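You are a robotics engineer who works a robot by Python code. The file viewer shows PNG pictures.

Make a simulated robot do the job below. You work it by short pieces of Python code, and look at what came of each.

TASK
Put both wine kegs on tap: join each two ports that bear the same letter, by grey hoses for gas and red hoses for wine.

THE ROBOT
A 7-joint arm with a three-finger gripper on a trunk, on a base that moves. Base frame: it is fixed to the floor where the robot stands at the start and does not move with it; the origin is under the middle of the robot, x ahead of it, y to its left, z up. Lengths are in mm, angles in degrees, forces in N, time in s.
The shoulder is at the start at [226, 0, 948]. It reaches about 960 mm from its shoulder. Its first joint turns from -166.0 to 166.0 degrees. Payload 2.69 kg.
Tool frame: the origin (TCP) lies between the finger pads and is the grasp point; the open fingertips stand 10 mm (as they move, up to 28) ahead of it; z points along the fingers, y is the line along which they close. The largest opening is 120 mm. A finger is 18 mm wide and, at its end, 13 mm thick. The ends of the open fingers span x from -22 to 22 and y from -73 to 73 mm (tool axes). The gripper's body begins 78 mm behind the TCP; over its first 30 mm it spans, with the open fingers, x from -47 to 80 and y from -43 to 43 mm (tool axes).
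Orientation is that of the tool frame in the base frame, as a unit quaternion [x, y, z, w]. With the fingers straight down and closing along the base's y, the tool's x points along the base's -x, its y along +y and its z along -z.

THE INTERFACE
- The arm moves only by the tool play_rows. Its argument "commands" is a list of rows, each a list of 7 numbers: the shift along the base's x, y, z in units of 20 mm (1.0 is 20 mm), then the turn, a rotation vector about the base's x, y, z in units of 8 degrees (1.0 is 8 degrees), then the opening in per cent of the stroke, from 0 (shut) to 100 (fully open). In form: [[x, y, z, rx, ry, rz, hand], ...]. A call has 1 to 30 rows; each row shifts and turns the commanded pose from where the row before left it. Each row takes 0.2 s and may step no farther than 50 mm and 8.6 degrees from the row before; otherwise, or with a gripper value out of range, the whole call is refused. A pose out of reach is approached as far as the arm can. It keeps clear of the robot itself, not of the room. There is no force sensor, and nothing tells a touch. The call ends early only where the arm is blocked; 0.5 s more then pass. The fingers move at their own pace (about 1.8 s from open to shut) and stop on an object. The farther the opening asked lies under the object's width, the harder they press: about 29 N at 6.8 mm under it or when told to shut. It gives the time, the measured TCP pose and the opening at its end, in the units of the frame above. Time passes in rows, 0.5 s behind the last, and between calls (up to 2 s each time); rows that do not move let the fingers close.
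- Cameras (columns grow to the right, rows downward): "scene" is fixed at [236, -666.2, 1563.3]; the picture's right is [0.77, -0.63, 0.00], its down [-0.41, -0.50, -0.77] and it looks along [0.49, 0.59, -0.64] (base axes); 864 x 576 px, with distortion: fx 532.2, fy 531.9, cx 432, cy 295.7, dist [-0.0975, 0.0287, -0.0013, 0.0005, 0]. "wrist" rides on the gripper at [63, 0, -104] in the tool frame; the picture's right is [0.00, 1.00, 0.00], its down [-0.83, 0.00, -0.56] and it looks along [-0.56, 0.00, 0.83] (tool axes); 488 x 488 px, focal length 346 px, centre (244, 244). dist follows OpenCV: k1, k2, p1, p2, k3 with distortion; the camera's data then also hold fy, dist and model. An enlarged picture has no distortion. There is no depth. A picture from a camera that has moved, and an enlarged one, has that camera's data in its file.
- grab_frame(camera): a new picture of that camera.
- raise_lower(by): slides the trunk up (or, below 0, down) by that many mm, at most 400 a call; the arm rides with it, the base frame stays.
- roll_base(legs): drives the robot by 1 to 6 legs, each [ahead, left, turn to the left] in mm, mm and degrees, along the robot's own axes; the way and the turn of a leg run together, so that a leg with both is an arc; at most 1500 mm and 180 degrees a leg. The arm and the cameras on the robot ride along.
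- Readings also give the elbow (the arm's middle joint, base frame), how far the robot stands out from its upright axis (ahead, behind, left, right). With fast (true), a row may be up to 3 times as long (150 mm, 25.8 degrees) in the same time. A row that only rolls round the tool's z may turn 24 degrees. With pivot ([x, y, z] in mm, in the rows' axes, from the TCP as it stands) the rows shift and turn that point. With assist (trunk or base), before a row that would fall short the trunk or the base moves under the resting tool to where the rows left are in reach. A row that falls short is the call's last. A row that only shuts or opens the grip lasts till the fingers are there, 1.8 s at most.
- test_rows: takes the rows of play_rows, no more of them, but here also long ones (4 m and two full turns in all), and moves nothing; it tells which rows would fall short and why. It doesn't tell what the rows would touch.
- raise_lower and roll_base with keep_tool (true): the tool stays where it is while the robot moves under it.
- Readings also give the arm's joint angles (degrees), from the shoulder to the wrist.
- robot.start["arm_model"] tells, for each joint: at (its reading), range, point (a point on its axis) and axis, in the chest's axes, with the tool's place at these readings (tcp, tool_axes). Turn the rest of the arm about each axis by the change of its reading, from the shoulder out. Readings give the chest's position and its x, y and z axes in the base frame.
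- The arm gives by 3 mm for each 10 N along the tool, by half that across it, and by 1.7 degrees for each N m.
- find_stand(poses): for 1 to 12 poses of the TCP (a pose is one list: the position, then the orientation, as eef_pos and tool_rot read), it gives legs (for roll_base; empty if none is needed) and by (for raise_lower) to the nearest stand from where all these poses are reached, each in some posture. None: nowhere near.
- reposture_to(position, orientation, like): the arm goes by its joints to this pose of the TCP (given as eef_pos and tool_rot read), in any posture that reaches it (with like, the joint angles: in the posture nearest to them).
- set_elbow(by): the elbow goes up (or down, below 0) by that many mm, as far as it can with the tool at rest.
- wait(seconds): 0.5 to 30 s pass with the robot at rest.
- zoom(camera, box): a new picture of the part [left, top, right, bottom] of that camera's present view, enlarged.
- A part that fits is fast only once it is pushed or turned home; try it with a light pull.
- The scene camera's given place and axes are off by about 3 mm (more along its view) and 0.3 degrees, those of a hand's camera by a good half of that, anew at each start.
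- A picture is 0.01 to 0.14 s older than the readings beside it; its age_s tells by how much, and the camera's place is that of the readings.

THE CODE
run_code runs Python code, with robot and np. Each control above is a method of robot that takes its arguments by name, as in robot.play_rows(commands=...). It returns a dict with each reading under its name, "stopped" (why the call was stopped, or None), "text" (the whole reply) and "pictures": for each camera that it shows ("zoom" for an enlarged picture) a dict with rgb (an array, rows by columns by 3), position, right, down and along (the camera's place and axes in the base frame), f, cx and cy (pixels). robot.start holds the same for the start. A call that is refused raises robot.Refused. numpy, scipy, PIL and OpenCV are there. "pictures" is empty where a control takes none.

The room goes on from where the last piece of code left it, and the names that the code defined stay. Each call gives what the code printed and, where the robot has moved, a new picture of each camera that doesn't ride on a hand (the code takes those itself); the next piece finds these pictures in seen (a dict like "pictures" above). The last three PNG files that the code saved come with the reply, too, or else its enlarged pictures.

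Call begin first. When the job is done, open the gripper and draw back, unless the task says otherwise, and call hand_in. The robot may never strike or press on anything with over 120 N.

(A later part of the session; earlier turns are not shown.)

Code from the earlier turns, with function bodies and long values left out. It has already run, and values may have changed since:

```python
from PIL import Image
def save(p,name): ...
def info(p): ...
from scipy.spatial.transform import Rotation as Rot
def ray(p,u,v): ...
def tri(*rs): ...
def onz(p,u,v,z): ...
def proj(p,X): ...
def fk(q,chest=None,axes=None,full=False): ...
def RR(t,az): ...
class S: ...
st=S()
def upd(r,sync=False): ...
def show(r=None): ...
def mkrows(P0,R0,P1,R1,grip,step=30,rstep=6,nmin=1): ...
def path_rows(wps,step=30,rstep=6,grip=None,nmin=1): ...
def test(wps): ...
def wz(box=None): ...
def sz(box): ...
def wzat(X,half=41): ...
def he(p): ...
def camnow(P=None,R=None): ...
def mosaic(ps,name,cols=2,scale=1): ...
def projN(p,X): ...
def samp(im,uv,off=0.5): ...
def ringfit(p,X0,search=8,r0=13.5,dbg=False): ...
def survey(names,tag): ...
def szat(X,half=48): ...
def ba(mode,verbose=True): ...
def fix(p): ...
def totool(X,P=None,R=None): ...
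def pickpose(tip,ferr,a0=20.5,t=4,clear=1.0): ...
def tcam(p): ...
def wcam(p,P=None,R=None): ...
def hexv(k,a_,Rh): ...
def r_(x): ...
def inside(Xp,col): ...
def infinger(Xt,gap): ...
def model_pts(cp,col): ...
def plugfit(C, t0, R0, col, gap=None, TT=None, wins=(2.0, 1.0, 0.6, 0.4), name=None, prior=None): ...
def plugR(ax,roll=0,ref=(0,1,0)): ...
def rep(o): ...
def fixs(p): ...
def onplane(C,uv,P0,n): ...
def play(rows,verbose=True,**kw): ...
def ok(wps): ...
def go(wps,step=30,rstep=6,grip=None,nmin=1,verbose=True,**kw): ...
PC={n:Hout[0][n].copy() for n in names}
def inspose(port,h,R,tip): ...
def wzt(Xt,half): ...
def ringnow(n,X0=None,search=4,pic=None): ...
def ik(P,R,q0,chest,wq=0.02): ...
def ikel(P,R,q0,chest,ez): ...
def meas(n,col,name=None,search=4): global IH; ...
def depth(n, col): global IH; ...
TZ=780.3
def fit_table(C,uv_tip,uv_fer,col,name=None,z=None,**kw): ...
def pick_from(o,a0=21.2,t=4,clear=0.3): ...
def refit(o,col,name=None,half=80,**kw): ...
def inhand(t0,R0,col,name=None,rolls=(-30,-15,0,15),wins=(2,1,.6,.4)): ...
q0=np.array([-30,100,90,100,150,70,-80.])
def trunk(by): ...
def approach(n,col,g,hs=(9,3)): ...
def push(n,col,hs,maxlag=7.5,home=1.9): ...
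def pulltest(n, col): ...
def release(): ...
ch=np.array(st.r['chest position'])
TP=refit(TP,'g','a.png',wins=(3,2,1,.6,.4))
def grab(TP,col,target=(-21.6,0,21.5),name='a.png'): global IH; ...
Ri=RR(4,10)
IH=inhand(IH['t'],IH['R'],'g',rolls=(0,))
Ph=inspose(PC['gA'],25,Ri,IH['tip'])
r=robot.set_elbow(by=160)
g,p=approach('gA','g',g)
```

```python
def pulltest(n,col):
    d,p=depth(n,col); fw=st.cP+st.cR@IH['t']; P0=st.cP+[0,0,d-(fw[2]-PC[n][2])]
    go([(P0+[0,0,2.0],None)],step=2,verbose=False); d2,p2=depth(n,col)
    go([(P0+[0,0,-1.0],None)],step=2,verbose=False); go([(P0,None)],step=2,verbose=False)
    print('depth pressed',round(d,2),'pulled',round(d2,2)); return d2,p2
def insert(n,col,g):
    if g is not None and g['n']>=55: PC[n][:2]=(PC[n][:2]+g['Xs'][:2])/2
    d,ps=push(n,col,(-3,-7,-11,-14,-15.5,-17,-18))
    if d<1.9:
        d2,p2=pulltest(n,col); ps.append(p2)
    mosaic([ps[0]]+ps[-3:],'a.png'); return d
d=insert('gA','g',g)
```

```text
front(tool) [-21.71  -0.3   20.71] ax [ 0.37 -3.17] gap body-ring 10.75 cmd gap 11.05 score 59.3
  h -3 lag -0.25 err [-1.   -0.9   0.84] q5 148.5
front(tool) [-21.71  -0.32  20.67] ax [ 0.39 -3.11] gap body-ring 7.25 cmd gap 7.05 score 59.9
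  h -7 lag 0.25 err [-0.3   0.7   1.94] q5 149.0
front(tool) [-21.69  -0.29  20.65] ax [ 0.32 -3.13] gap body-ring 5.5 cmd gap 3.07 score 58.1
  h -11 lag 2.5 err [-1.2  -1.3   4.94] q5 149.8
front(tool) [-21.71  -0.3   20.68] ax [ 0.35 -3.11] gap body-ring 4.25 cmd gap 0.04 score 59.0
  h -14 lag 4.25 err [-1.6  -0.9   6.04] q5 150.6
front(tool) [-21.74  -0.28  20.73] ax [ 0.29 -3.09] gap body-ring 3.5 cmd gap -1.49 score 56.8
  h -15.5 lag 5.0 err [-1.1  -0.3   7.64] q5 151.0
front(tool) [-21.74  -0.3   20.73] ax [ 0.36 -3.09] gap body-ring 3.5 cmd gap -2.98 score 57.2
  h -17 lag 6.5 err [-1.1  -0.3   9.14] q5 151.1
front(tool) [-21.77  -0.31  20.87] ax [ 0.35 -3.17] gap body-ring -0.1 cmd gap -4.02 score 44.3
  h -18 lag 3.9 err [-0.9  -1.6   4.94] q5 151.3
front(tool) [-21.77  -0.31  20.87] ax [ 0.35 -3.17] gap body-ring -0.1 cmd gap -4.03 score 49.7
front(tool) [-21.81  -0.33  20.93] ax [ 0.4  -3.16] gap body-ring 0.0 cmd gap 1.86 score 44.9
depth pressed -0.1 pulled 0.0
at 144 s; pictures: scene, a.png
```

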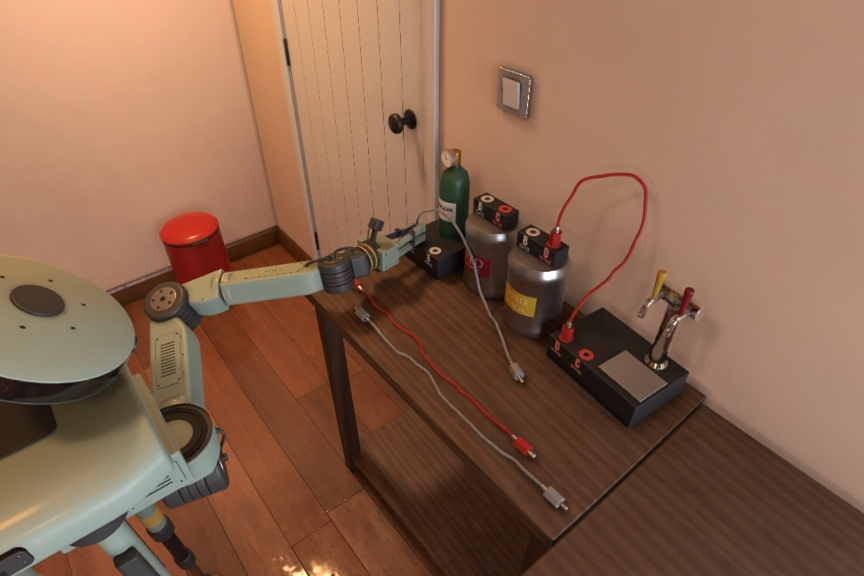

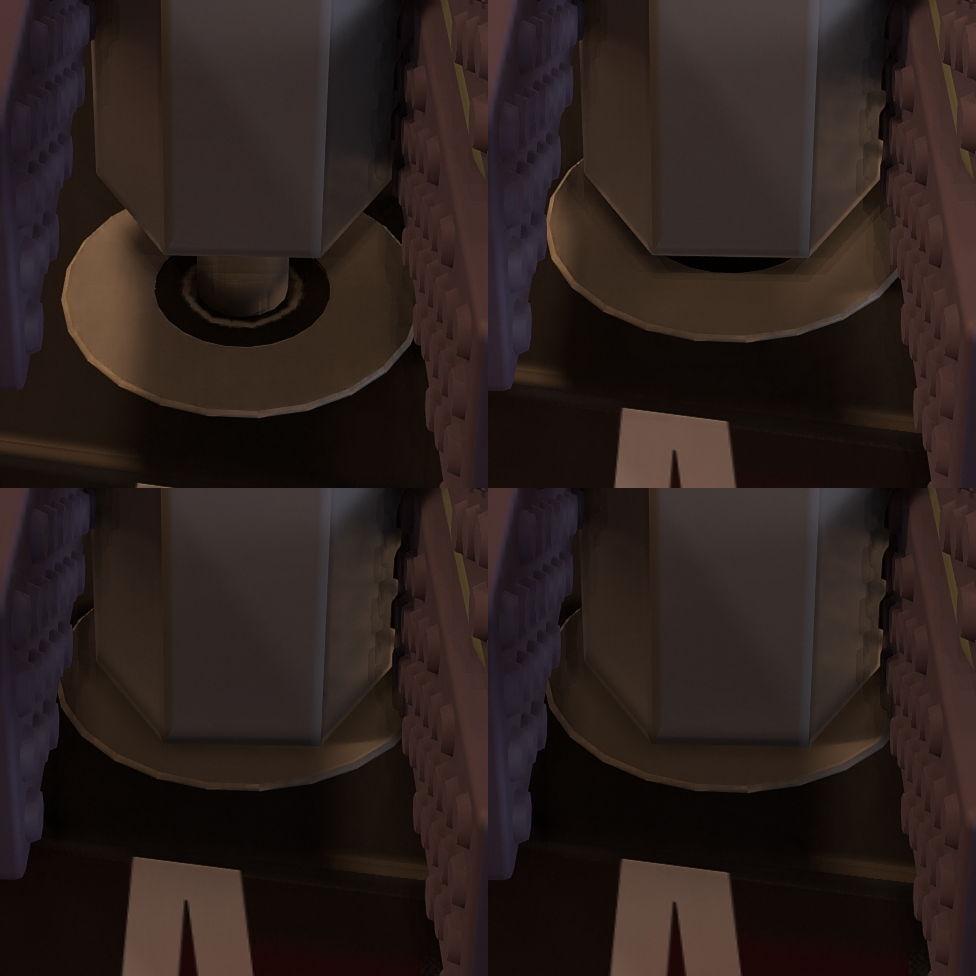

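```python
def repress(n,col,up=2.0,lags=(3,5,6.5)):
    global IH
    if up:
        play([[0,0,0,0,0,0,23]],False)
        go([(st.cP+[0,0,up],None)],step=2,verbose=False); IH['t']=IH['t']+[-up,0,0]
        d,p=depth(n,col)
        play([[0,0,0,0,0,0,0]],False)
    d,p=depth(n,col); ps=[p]; fw=st.cP+st.cR@IH['t']; PC[n][2]=fw[2]-d; P0=st.cP.copy(); d0=d
    for l in lags:
        go([(P0+[0,0,-l-(d0-d)],None)],step=2,verbose=False); d,p=depth(n,col); ps.append(p)
    go([(P0+[0,0,-(d0-d)],None)],step=2,verbose=False); d,p=depth(n,col)
    return d,ps
d,ps=repress('gA','g'); mosaic(ps,'a.png')
```

```text
front(tool) [-22.51  -0.29  19.18] ax [ 0.21 -3.24] gap body-ring 0.0 cmd gap 1.28 score 56.4
front(tool) [-22.9   -0.38  19.26] ax [ 0.49 -3.24] gap body-ring 0.05 cmd gap 0.88 score 53.1
front(tool) [-22.94  -0.38  19.33] ax [ 0.52 -3.22] gap body-ring -0.1 cmd gap -2.99 score 52.4
front(tool) [-22.97  -0.36  19.45] ax [ 0.49 -3.3 ] gap body-ring -0.15 cmd gap -5.18 score 55.4
front(tool) [-22.96  -0.4   19.55] ax [ 0.56 -3.46] gap body-ring -0.3 cmd gap -6.73 score 49.6
front(tool) [-22.97  -0.37  19.5 ] ax [ 0.51 -3.41] gap body-ring -0.15 cmd gap -0.38 score 51.3
at 149 s; pictures: scene, a.png
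```

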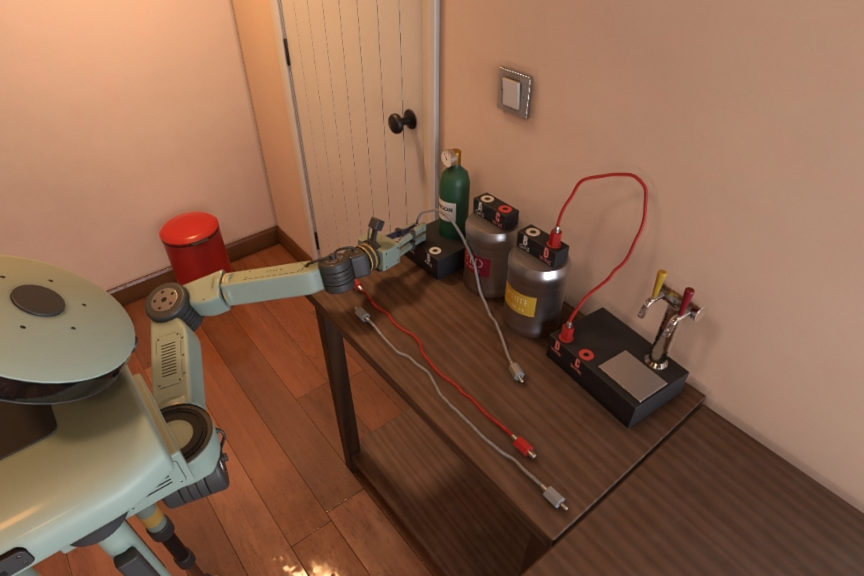

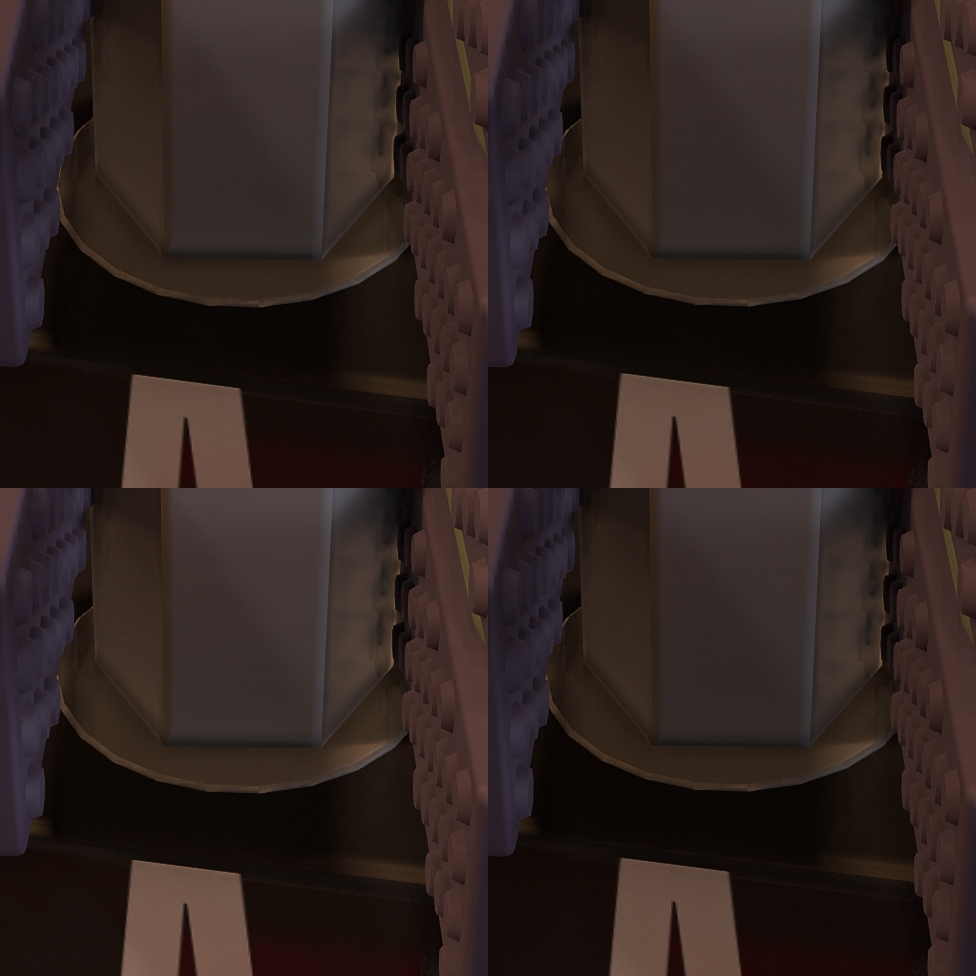

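```python
zb=release(); a=wz()
go([(st.cP-zb*50+[0,0,70],RR(20,10))],step=25)
trunk(295)
go([([720,100,1020],RR(45,0)),([720,-250,1020],RR(56,0)),([780,-270,960],RR(56,0))],step=35,rstep=7,grip=60)
X=onz(fixs(robot.start['pictures']['scene']),517,373,790); print(X)
b=wzt(st.cR.T@(X-st.cP),70); T2=wcam(b)
mosaic([a,b],'a.png'); save(szat(X,40),'b.png')
```

```text
t 150.9 P [834.5 181.4 868.9] err [ 1.21 -0.69  1.66] rerr [ 0.37 -0.23  0.05] gap 32.4 q [-82.4 104.6  74.  118.1 148.8  49.9 -77.7] elb [305.6, 339.0, 828.1] trunk [-305.0, 308.0] stop None
t 152.1 P [783.7 172.1 938.5] err [-0.35 -1.3   1.26] rerr [ 0.19 -0.36 -0.22] gap 32.4 q [-82.6 109.7  56.3 111.1 111.2  64.4 -52.8] elb [295.7, 328.4, 868.5] trunk [-305.0, 308.0] stop None
t 156.8 P [785.  172.6 938.4] err [ 0.95 -0.8   1.16] rerr [ 0.29 -0.45 -0.16] gap 32.4 q [-86.7  83.4  87.6 130.6 156.2  58.6 -69.4] elb [282.2, 355.3, 980.8] trunk [-600.0, 13.0] stop None
t 157.2 P [784.1 172.  938.4] err [ 0.05 -1.4   1.16] rerr [ 0.23 -0.45 -0.07] gap 32.4 q [-86.7  83.4  87.6 130.6 156.1  58.6 -69.4] elb [282.2, 355.3, 980.8] trunk [-600.0, 13.0] stop None
t 161.2 P [ 781.5 -271.2  961. ] err [ 1.5 -1.2  1. ] rerr [ 0.32 -0.33 -0.26] gap 72.7 q [-18.9 105.7  83.7  99.5 107.4  88.5 -81.1] elb [566.5, 78.9, 1125.7] trunk [-600.0, 13.0] stop None
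[ 801.68 -239.87  790.  ]
at 161 s; pictures: scene, a.png, b.png
```

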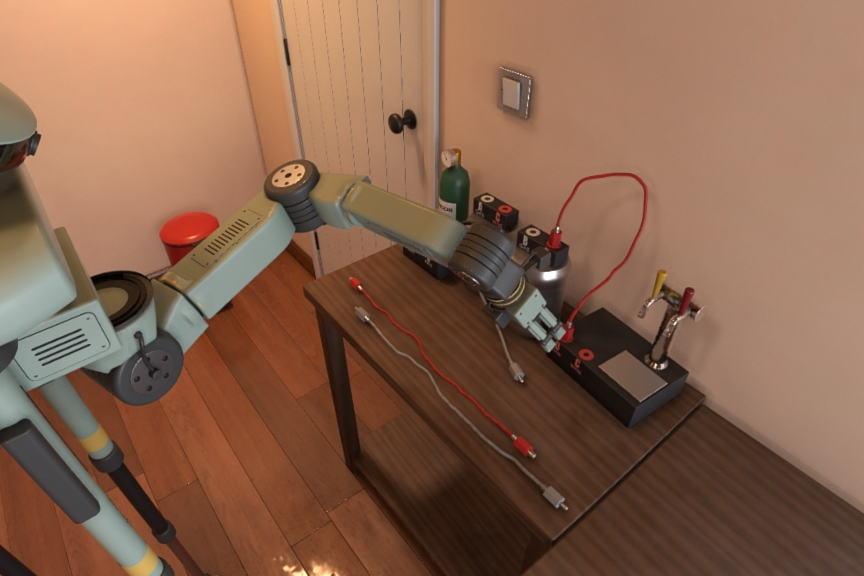

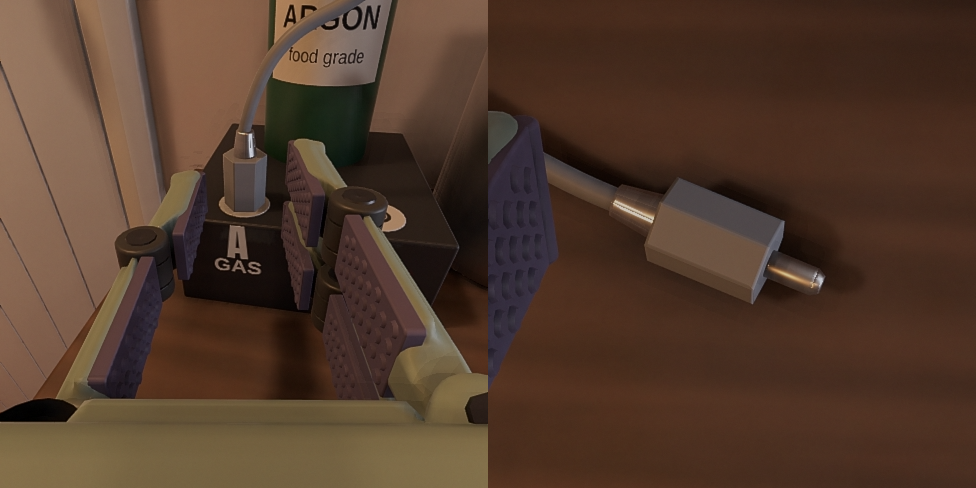

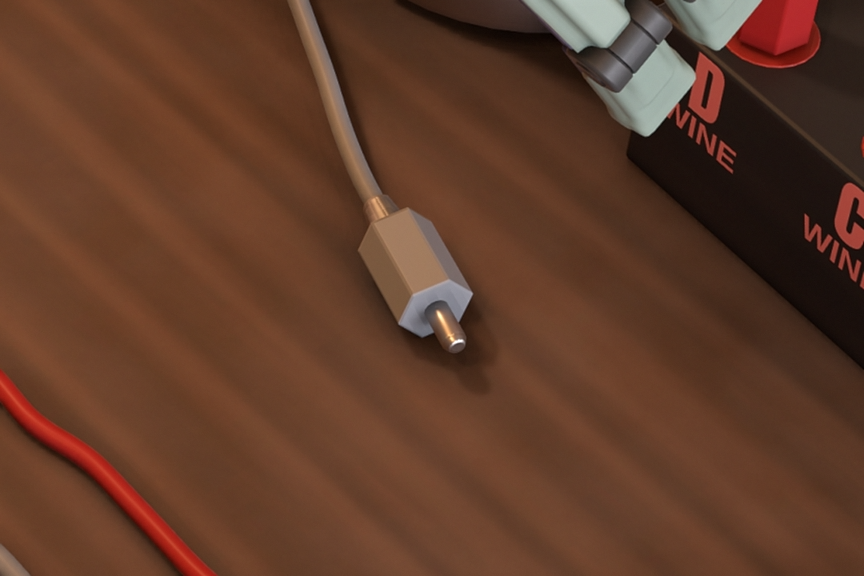

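```python
TP=fit_table(T2,(822-488,282),(615-488,198),'g')
Pk,Rk,u=pick_from(TP)
go([([780,-260,940],RR(80,40)),(Pk+[0,0,60],Rk)],step=25,rstep=7,grip=27)
go([(Pk+[0,0,22],Rk)],step=12)
TP=refit(TP,'g','a.png',wins=(3,2,1,.6,.4))
```

```text
len 54.02940463481806 front [ 796.76 -249.34  792.71] ax [0.38 0.92 0.03] az 67.72906843153716 vertex dir z -0.14502709538931635 mad 0.06432576866016636 120
t 164.1 P [ 805.7 -229.1  871.3] err [ 0.37 -0.68  1.23] rerr [ 0.2  -0.01 -0.16] gap 32.2 q [ -14.8   94.5   83.5   70.    84.7   95.7 -123.6] elb [580.6, 58.7, 1056.3] trunk [-600.0, 13.0] stop None
t 165.2 P [ 805.4 -230.4  834.6] err [ 0.07 -1.98  2.53] rerr [ 0.42 -0.14 -0.25] gap 32.2 q [ -15.3   91.8   85.7   71.4   86.6   92.8 -123.9] elb [582.6, 61.0, 1038.7] trunk [-600.0, 13.0] stop None
front [ 797.21 -248.96  786.08] ax [0.37 0.9  0.24] az 67.5 vz 0.23 | tool [-18.82   0.27  47.41] [  0.18 -17.67] mad 0.096 96
at 165 s; pictures: scene, a.png
```

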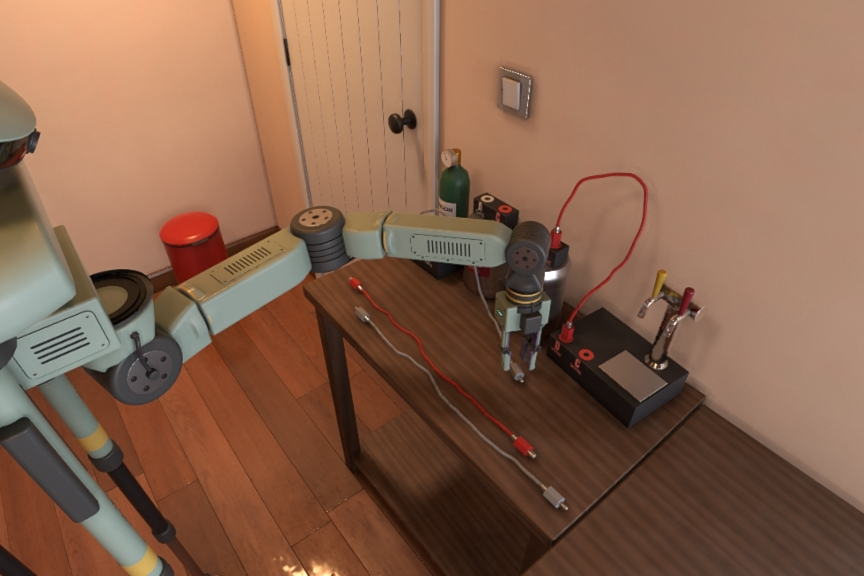

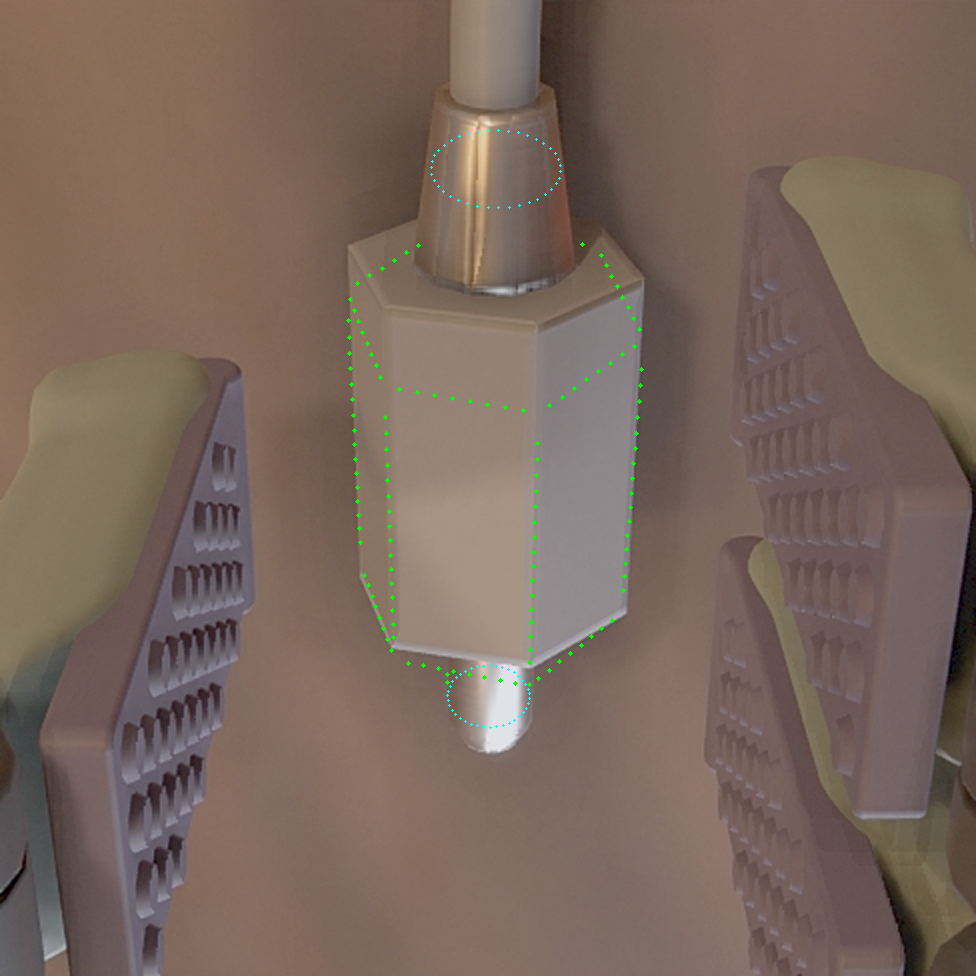

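```python
def refit(o,col,name=None,half=80,wins=(2,1,.6,.4),multi=False):
    a=wzt(st.cR.T@(o['t']+14*o['ax']-st.cP),half); C=wcam(a); best=None
    u=o['ax'].copy();u[2]=0;u/=np.linalg.norm(u); R=plugR(u,0,ref=o['R'][:,0]); t=o['t'].copy(); t[2]=TZ+9.7
    prior=lambda t2,R2: np.array([np.degrees(R2[2,2])*0.15,(t2[2]-TZ-9.7)*0.05])
    for da in ((-2,0,2) if multi else (0,)):
        for r in ((-20,0,20) if multi else (0,)):
            f_=plugfit(C,t+u*da,R@Rot.from_rotvec([0,0,np.radians(r)]).as_matrix(),col,gap=st.r['finger_gap'],TT=(st.cP,st.cR),wins=wins,prior=prior)
            sc=f_['mad']+0.6*(1-f_['n']/f_['nv'])
            if best is None or sc<best[0]: best=(sc,f_)
    o=best[1]
    if name: Image.fromarray(o['img']).save(name)
    ft=st.cR.T@(o['t']-st.cP); at=st.cR.T@o['ax']
    print('front',o['t'],'ax',o['ax'],'az',round(np.degrees(np.arctan2(o['ax'][1],o['ax'][0])),1),'vz',round(o['R'][2,0],2),'| tool',ft,np.degrees(np.arcsin(at[1:])),'mad',round(o['mad'],3),o['n'],o['nv'])
    return o
TP=refit(TP,'g','a.png',multi=True)
```

```text
front [ 797.95 -247.28  789.94] ax [ 0.38  0.92 -0.02] az 67.6 vz 0.24 | tool [-17.27   0.32  43.44] [ 0.15 -2.9 ] mad 0.062 138 138
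at 165 s; pictures: a.png
```

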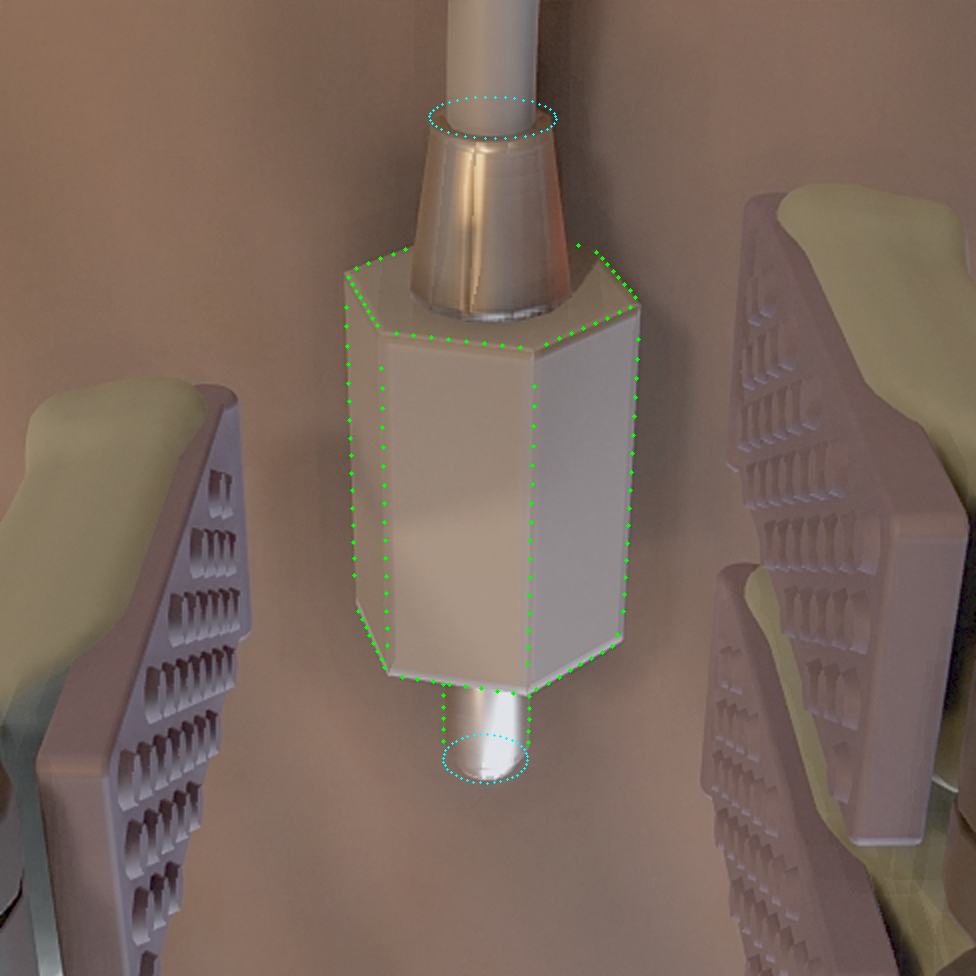

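```python
def grab(TP,col,target=(-22.2,0,21.5),name='a.png'):
    global IH
    Pk,Rk,u=pick_from(TP,a0=21.8)
    go([(Pk+[0,0,st.cP[2]-Pk[2]],Rk),(Pk+[0,0,1.5],Rk)],step=8,verbose=False)
    for it in range(3):
        TP=refit(TP,col,multi=(it==0))
        ft=st.cR.T@(TP['t']-st.cP); d=st.cR@(ft-np.array(target))
        d[2]=np.clip(d[2],Pk[2]-2.0-st.cP[2],3)
        if np.linalg.norm(d)<0.7 or it==2: break
        go([(st.cP+d,None)],step=3,verbose=False); print('moved',d)
    play([[0,0,0,0,0,0,0]])
    IH=inhand(st.cR.T@(TP['t']-st.cP),st.cR.T@TP['R'],col,name,rolls=(0,),wins=(1.2,.8,.6,.4))
grab(TP,'g')
assert abs(IH['t'][0]+22.2)<1.2 and 20<st.r['finger_gap']<23
go([(st.cP+[0,0,25],None)],step=10)
go([([800,-200,900],RR(75,45)),([795,-150,1000],RR(45,20)),([815,-70,1070],RR(18,5))],step=20,rstep=5)
IH=inhand(IH['t'],IH['R'],'g',rolls=(0,)); save(wz(),'b.png')
```

```text
front [ 797.52 -247.21  789.9 ] ax [ 0.38  0.93 -0.01] az 67.8 vz 0.24 | tool [-21.73  -0.42  23.24] [-0.17 -3.18] mad 0.046 136 136
moved [-0.25  0.48 -1.77]
front [ 798.21 -247.31  790.57] ax [ 0.38  0.93 -0.01] az 67.7 vz 0.25 | tool [-22.08   0.67  20.83] [-0.14 -3.24] mad 0.038 135 136
moved [ 0.69 -0.1   0.66]
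front [ 797.97 -247.43  790.35] ax [ 0.38  0.92 -0.01] az 67.6 vz 0.24 | tool [-22.39  -0.18  21.73] [-0.07 -3.17] mad 0.045 136 136
t 168.3 P [ 806.9 -227.9  811.2] err [-0.33 -2.45  0.74] rerr [ 0.36 -0.03  0.05] gap 21.7 q [ -15.8   90.2   86.9   71.6   87.7   91.  -123.4] elb [578.9, 61.8, 1028.9] trunk [-600.0, 13.0] stop None
front [-22.53  -0.2   21.63] tip [-36.51  -0.2   22.4 ] ax deg (y,z) [-0.03 -3.18] roll -13.8 n 126 126 mad 0.044
t 169.4 P [ 808.2 -227.2  836.4] err [ 0.97 -1.75  0.94] rerr [ 0.36 -0.03  0.14] gap 21.7 q [ -15.4   92.1   85.7   70.9   86.2   92.8 -123.3] elb [583.3, 60.5, 1043.4] trunk [-600.0, 13.0] stop None
t 174.1 P [ 814.2  -73.  1070.8] err [-0.8 -3.   0.8] rerr [ 0.52 -0.23 -0.24] gap 22.0 q [-51.5 106.2  78.4 125.  142.2  80.5 -86.6] elb [466.7, 250.0, 1133.4] trunk [-600.0, 13.0] stop None
front [-22.31  -0.1   21.39] tip [-36.28  -0.06  22.29] ax deg (y,z) [-0.16 -3.7 ] roll -14.1 n 135 136 mad 0.035
at 174 s; pictures: scene, a.png, b.png
```

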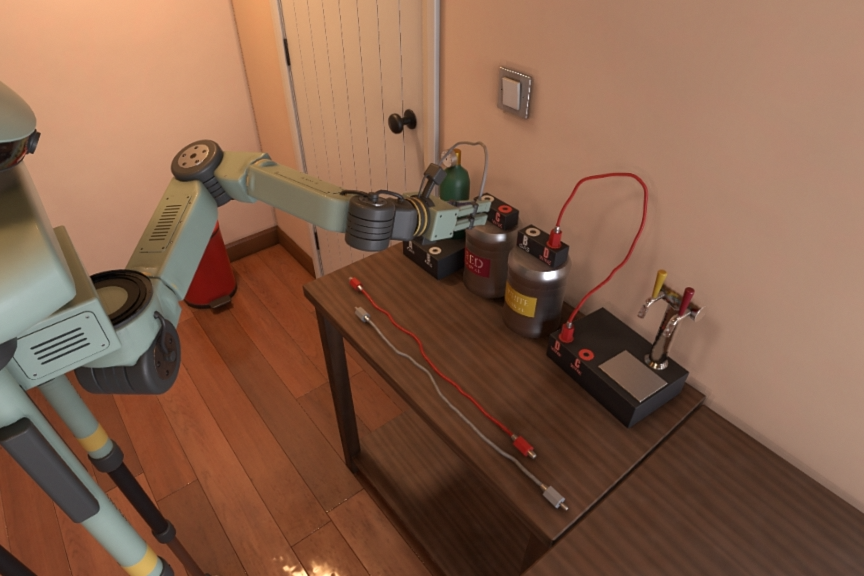

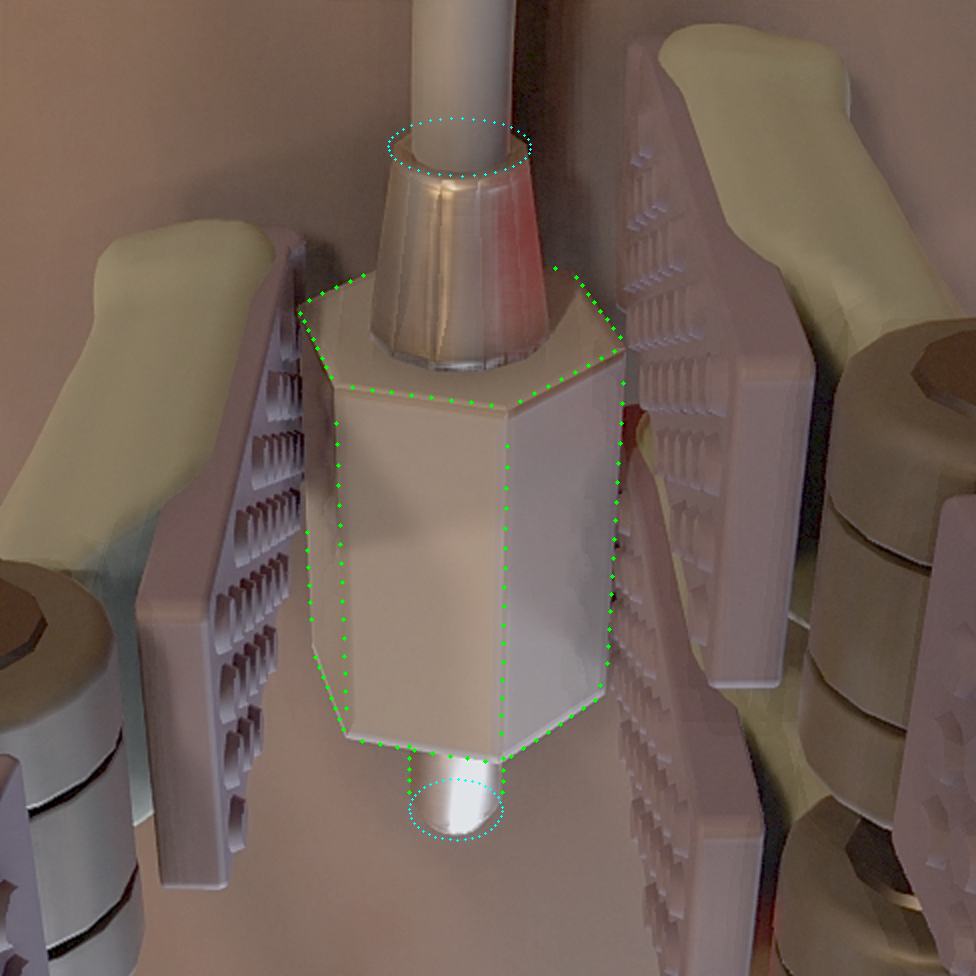

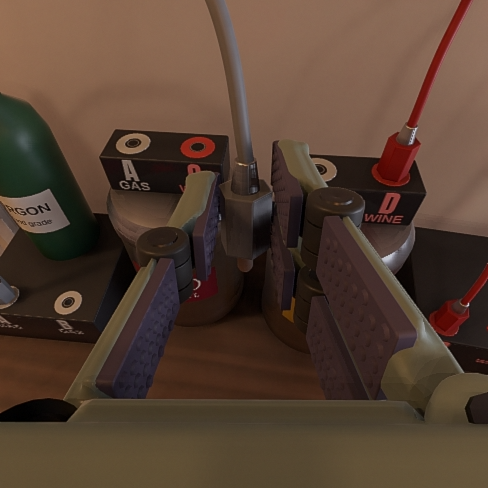

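```python
trunk(-170)
Ri=RR(3.8,5)
Ph=inspose(PC['kA'],25,Ri,IH['tip'])
go([([890,15,1065],RR(8,5)),(Ph+[-5,0,12],Ri),(Ph,Ri)],step=15,rstep=4)
g,p,o=meas('kA','g',name='b.png',search=6)
g,p=approach('kA','g',g)
mosaic([wz(),p],'a.png')
```

```text
t 177.6 P [ 815.   -73.1 1072.8] err [-0.  -3.1  2.8] rerr [ 0.14 -0.5  -0.1 ] gap 21.7 q [-50.3 116.7  61.4 109.  123.4  81.1 -71.1] elb [452.2, 223.8, 1030.9] trunk [-430.0, 183.0] stop None
t 177.8 P [ 815.1  -73.  1072.3] err [ 0.1 -3.   2.3] rerr [ 0.14 -0.5  -0.1 ] gap 21.7 q [-50.3 116.7  61.5 109.1 123.4  81.1 -71.2] elb [452.3, 221.1, 1031.7] trunk [-430.0, 183.0] stop None
t 180.9 P [ 949.    29.1 1054.7] err [ 0.64 -4.14  2.39] rerr [ 0.19 -0.55  0.02] gap 21.7 q [-49.7 100.8  67.7  96.  149.4  59.8 -63.8] elb [478.4, 246.6, 931.0] trunk [-430.0, 183.0] stop None
kA on plane [966.94  37.12 989.63] r 13.783 n 90 by size [967.77  37.21 988.7 ]
front [-22.53  -0.13  21.94] tip [-36.49  -0.09  23.03] ax deg (y,z) [-0.16 -4.43] roll -14.6 n 132 135 mad 0.06
tip world [ 968.83   35.13 1014.38] axis world [-0.64  0.11] tip-port [ 1.06 -2.08 25.68]
kA on plane [969.14  36.26 988.7 ] r 14.017 n 71 by size [967.95  36.17 989.84]
front [-22.5   -0.14  21.85] tip [-36.46  -0.11  22.92] ax deg (y,z) [-0.13 -4.4 ] roll -14.5 n 134 134 mad 0.051
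tip world [967.67  37.21 997.74] axis world [-0.61  0.08] tip-port [-0.28  1.04  7.9 ]
kA on plane [967.33  36.63 989.84] r 13.83 n 71 by size [967.76  36.67 989.45]
front [-22.52  -0.14  21.82] tip [-36.48  -0.11  22.85] ax deg (y,z) [-0.14 -4.21] roll -14.6 n 134 135 mad 0.085
tip world [967.87  36.17 992.82] axis world [-0.42  0.1 ] tip-port [ 0.12 -0.51  3.37]
at 183 s; pictures: scene, b.png, a.png
```

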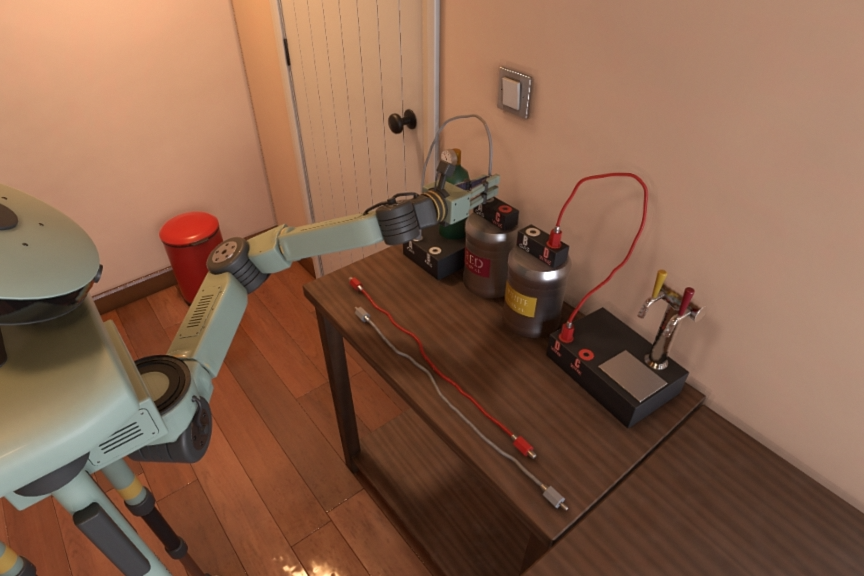

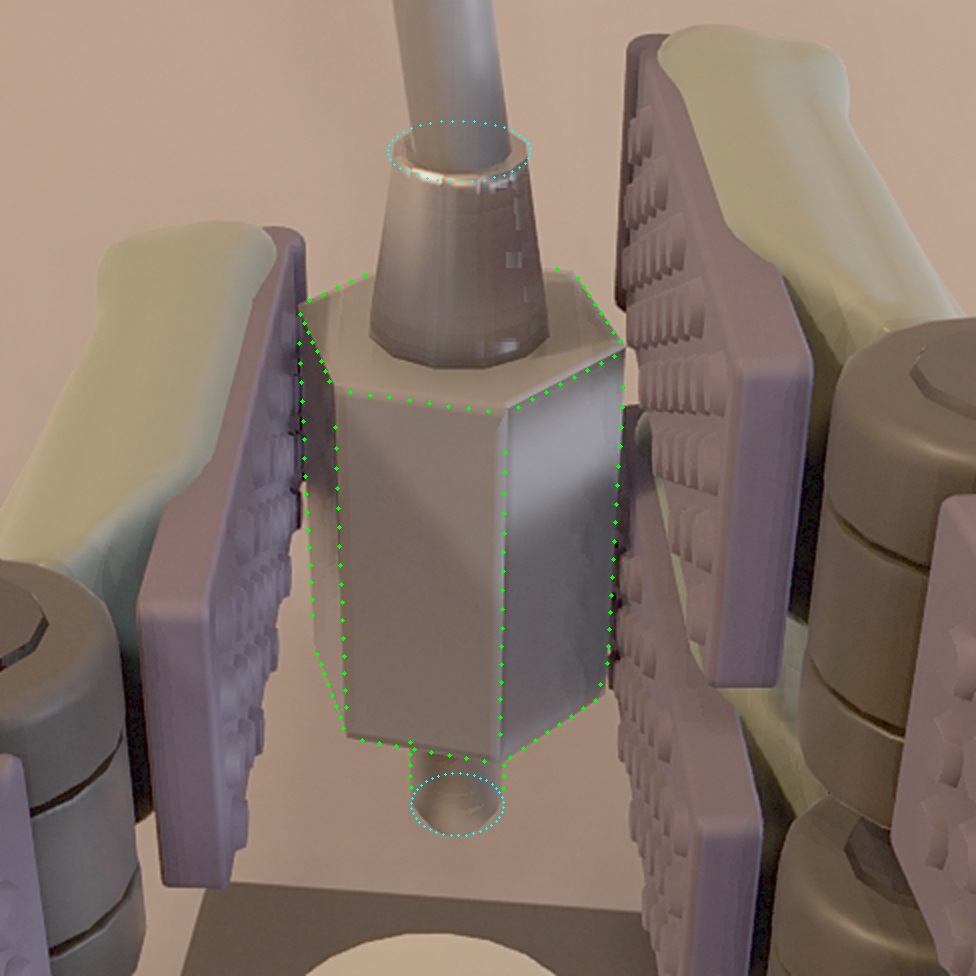

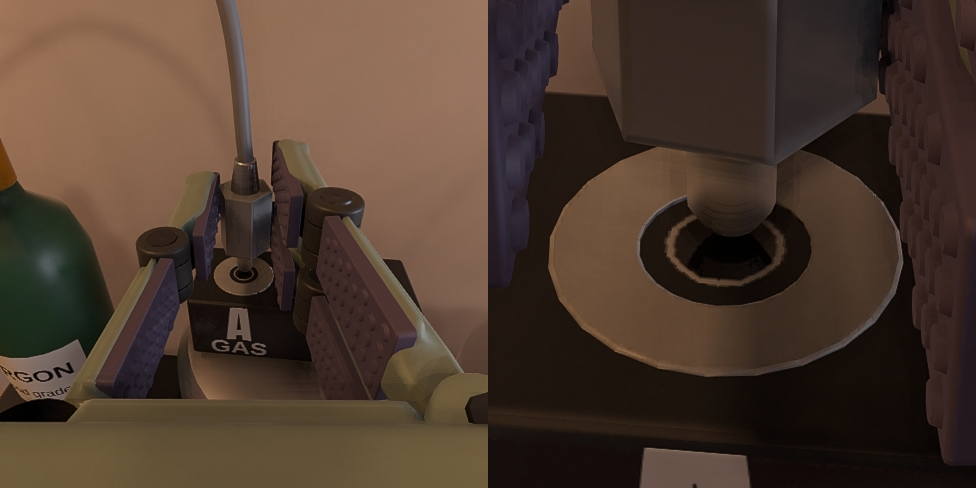

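```python
def insert(n,col,g):
    if g is not None and g['n']>=55: PC[n][:2]=(PC[n][:2]+g['Xs'][:2])/2
    d,ps=push(n,col,(-3,-7,-11,-14,-15.5,-17,-18,-19,-20,-20.7),maxlag=7.2,home=0.15)
    if d<1.9:
        d2,p2=pulltest(n,col); ps.append(p2)
    mosaic([ps[0]]+ps[-3:],'a.png'); return d
d=insert('kA','g',g)
```

```text
front(tool) [-22.44  -0.17  21.53] ax [-0.06 -3.87] gap body-ring 10.65 cmd gap 11.1 score 57.8
  h -3 lag -0.35 err [-0.16 -3.03  1.84] q5 152.7
front(tool) [-22.47  -0.16  21.58] ax [-0.12 -3.88] gap body-ring 6.95 cmd gap 7.06 score 55.8
  h -7 lag -0.05 err [-0.36 -2.03  2.54] q5 153.3
front(tool) [-22.58  -0.14  21.69] ax [-0.17 -3.83] gap body-ring 5.3 cmd gap 2.95 score 56.5
  h -11 lag 2.3 err [ 0.24 -2.73  4.54] q5 153.5
front(tool) [-22.46  -0.15  21.54] ax [-0.16 -3.87] gap body-ring 4.55 cmd gap 0.08 score 56.8
  h -14 lag 4.55 err [ 0.04 -2.83  6.94] q5 154.0
front(tool) [-22.47  -0.2   21.54] ax [ 0.02 -3.88] gap body-ring 3.65 cmd gap -1.43 score 55.9
  h -15.5 lag 5.15 err [-0.36 -3.53  7.54] q5 154.4
front(tool) [-22.49  -0.23  21.76] ax [ 0.07 -4.11] gap body-ring 1.05 cmd gap -2.97 score 53.2
  h -17 lag 4.05 err [-0.26 -1.23  6.84] q5 154.5
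front(tool) [-22.54  -0.23  21.86] ax [ 0.08 -4.13] gap body-ring -0.05 cmd gap -4.02 score 44.7
  h -18 lag 3.95 err [ 0.04 -2.53  7.14] q5 154.5
front(tool) [-22.51  -0.23  21.82] ax [ 0.09 -4.15] gap body-ring -0.05 cmd gap -3.99 score 43.0
front(tool) [-22.53  -0.2   21.95] ax [-0.01 -4.25] gap body-ring 0.1 cmd gap 1.92 score 48.8
depth pressed -0.05 pulled 0.1
at 190 s; pictures: scene, a.png
```

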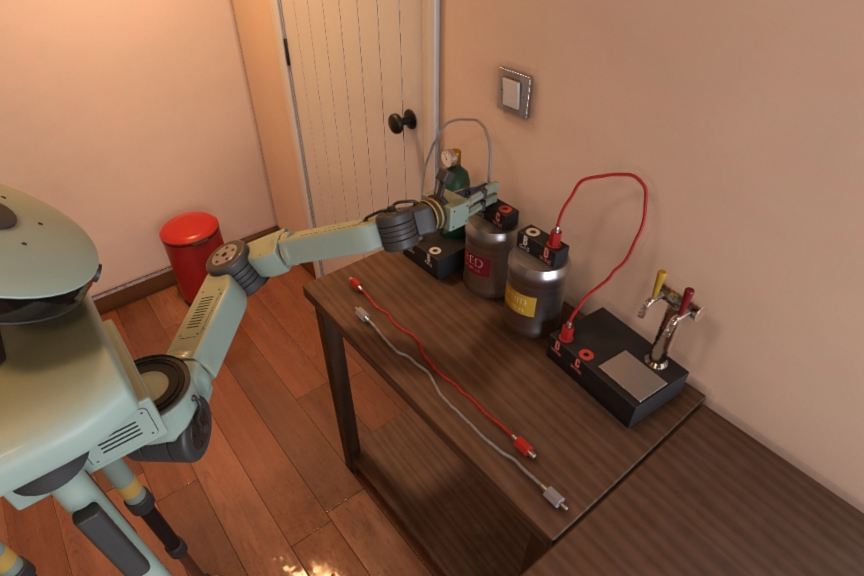

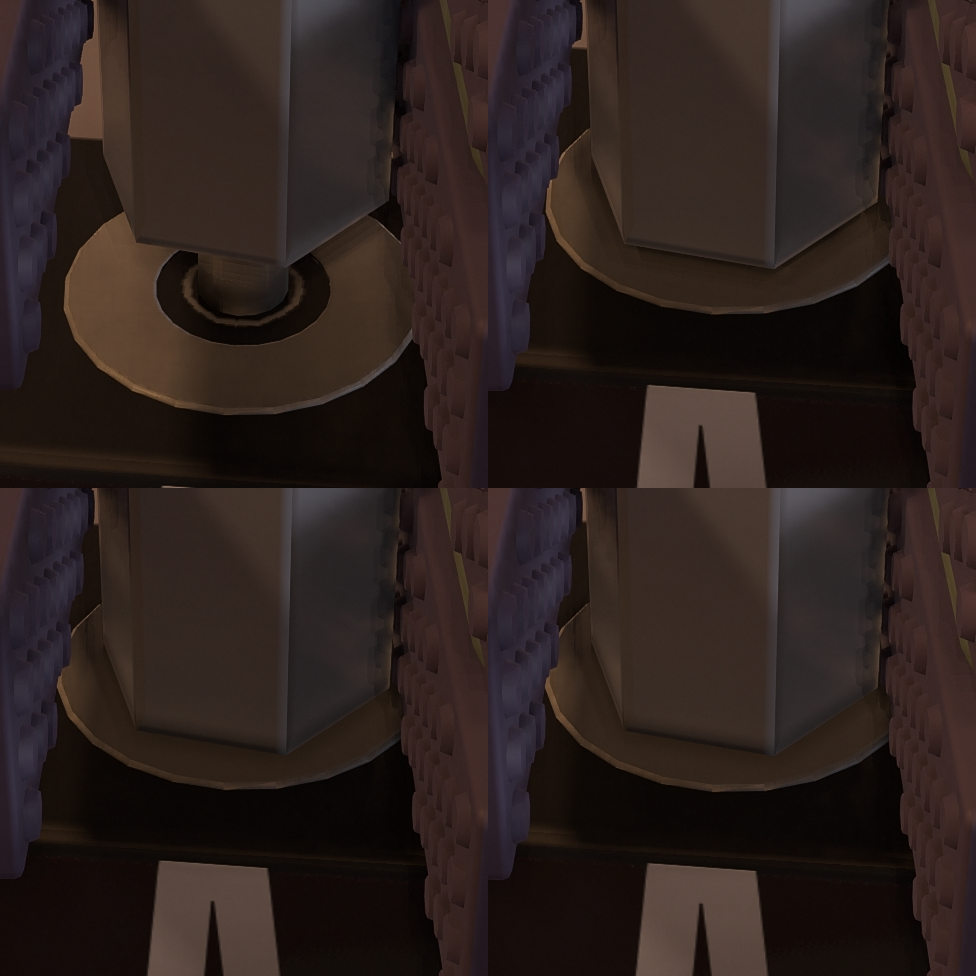

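```python
d,ps=repress('kA','g',up=0,lags=(4,6))
zb=release(); a=wz()
go([(st.cP-zb*50+[0,0,10],None)],step=20)
Ri=RR(4,0)
tipD=np.array([-36.7,0,22.0])
Pd=inspose(PC['kD'],-13.2,Ri,tipD); print(Pd)
go([([Pd[0]-70,-60,Pd[2]+12],Ri),(Pd+[-70,0,8],Ri),(Pd+[-35,0,3],Ri)],step=20)
# fit the seated plug
def seatfit(n,col,gap0,name=None):
    t=PC[n]+[0,0,gap0]; a=wzt(st.cR.T@(t+[0,0,14]-st.cP),70); C=wcam(a); best=None
    prior=lambda t2,R2: np.degrees(R2[:2,2])*0.15
    for dz in (-2,0,2):
      for dy in (-2,0,2):
        for r in (-20,0,20):
            f_=plugfit(C,t+[0,dy,dz],plugR([0,0,1],r),col,gap=st.r['finger_gap'],TT=(st.cP,st.cR),prior=prior)
            sc=f_['mad']+0.6*(1-f_['n']/f_['nv'])
            if best is None or sc<best[0]: best=(sc,f_)
    o=best[1]; print(n,'front',o['t'],'ax',o['ax'],'mad',round(o['mad'],3),o['n'],o['nv'])
    if name: Image.fromarray(o['img']).save(name)
    return o
o=seatfit('kD','r',0.7,'b.png'); mosaic([a,wz()],'a.png')
```

```text
front(tool) [-22.47  -0.23  21.92] ax [ 0.07 -4.43] gap body-ring 0.0 cmd gap -0.02 score 45.9
front(tool) [-22.54  -0.25  22.15] ax [ 0.14 -4.53] gap body-ring 0.0 cmd gap -4.08 score 43.2
front(tool) [-22.49  -0.22  22.16] ax [ 0.05 -4.69] gap body-ring -0.05 cmd gap -6.03 score 45.6
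front(tool) [-22.44  -0.25  21.97] ax [ 0.14 -4.54] gap body-ring 0.05 cmd gap -0.02 score 46.5
t 193.9 P [ 903.5   29.5 1018.2] err [ 0.77 -1.11  0.55] rerr [ 0.11 -0.55 -0.05] gap 32.4 q [-55.3  97.2  68.  108.5 152.6  64.6 -67.9] elb [454.7, 275.6, 913.2] trunk [-430.0, 183.0] stop None
t 195.0 P [ 853.4   22.6 1028.9] err [ 0.48 -3.66  1.25] rerr [ 0.09 -0.31 -0.22] gap 32.4 q [-59.5  98.8  64.7 116.7 149.2  69.7 -69.4] elb [432.3, 286.3, 925.4] trunk [-430.0, 183.0] stop None
[ 928.94 -170.93 1013.78]
t 198.1 P [ 894.4 -174.4 1017.5] err [ 0.46 -3.47  0.72] rerr [ 0.17 -0.27  0.16] gap 32.4 q [-32.1 103.7  73.8 103.6 155.8  76.5 -76.6] elb [538.0, 159.1, 946.1] trunk [-430.0, 183.0] stop None
kD front [ 946.47 -167.81  992.1 ] ax [ 0.   -0.01  1.  ] mad 0.064 129 140
at 198 s; pictures: scene, b.png, a.png
```

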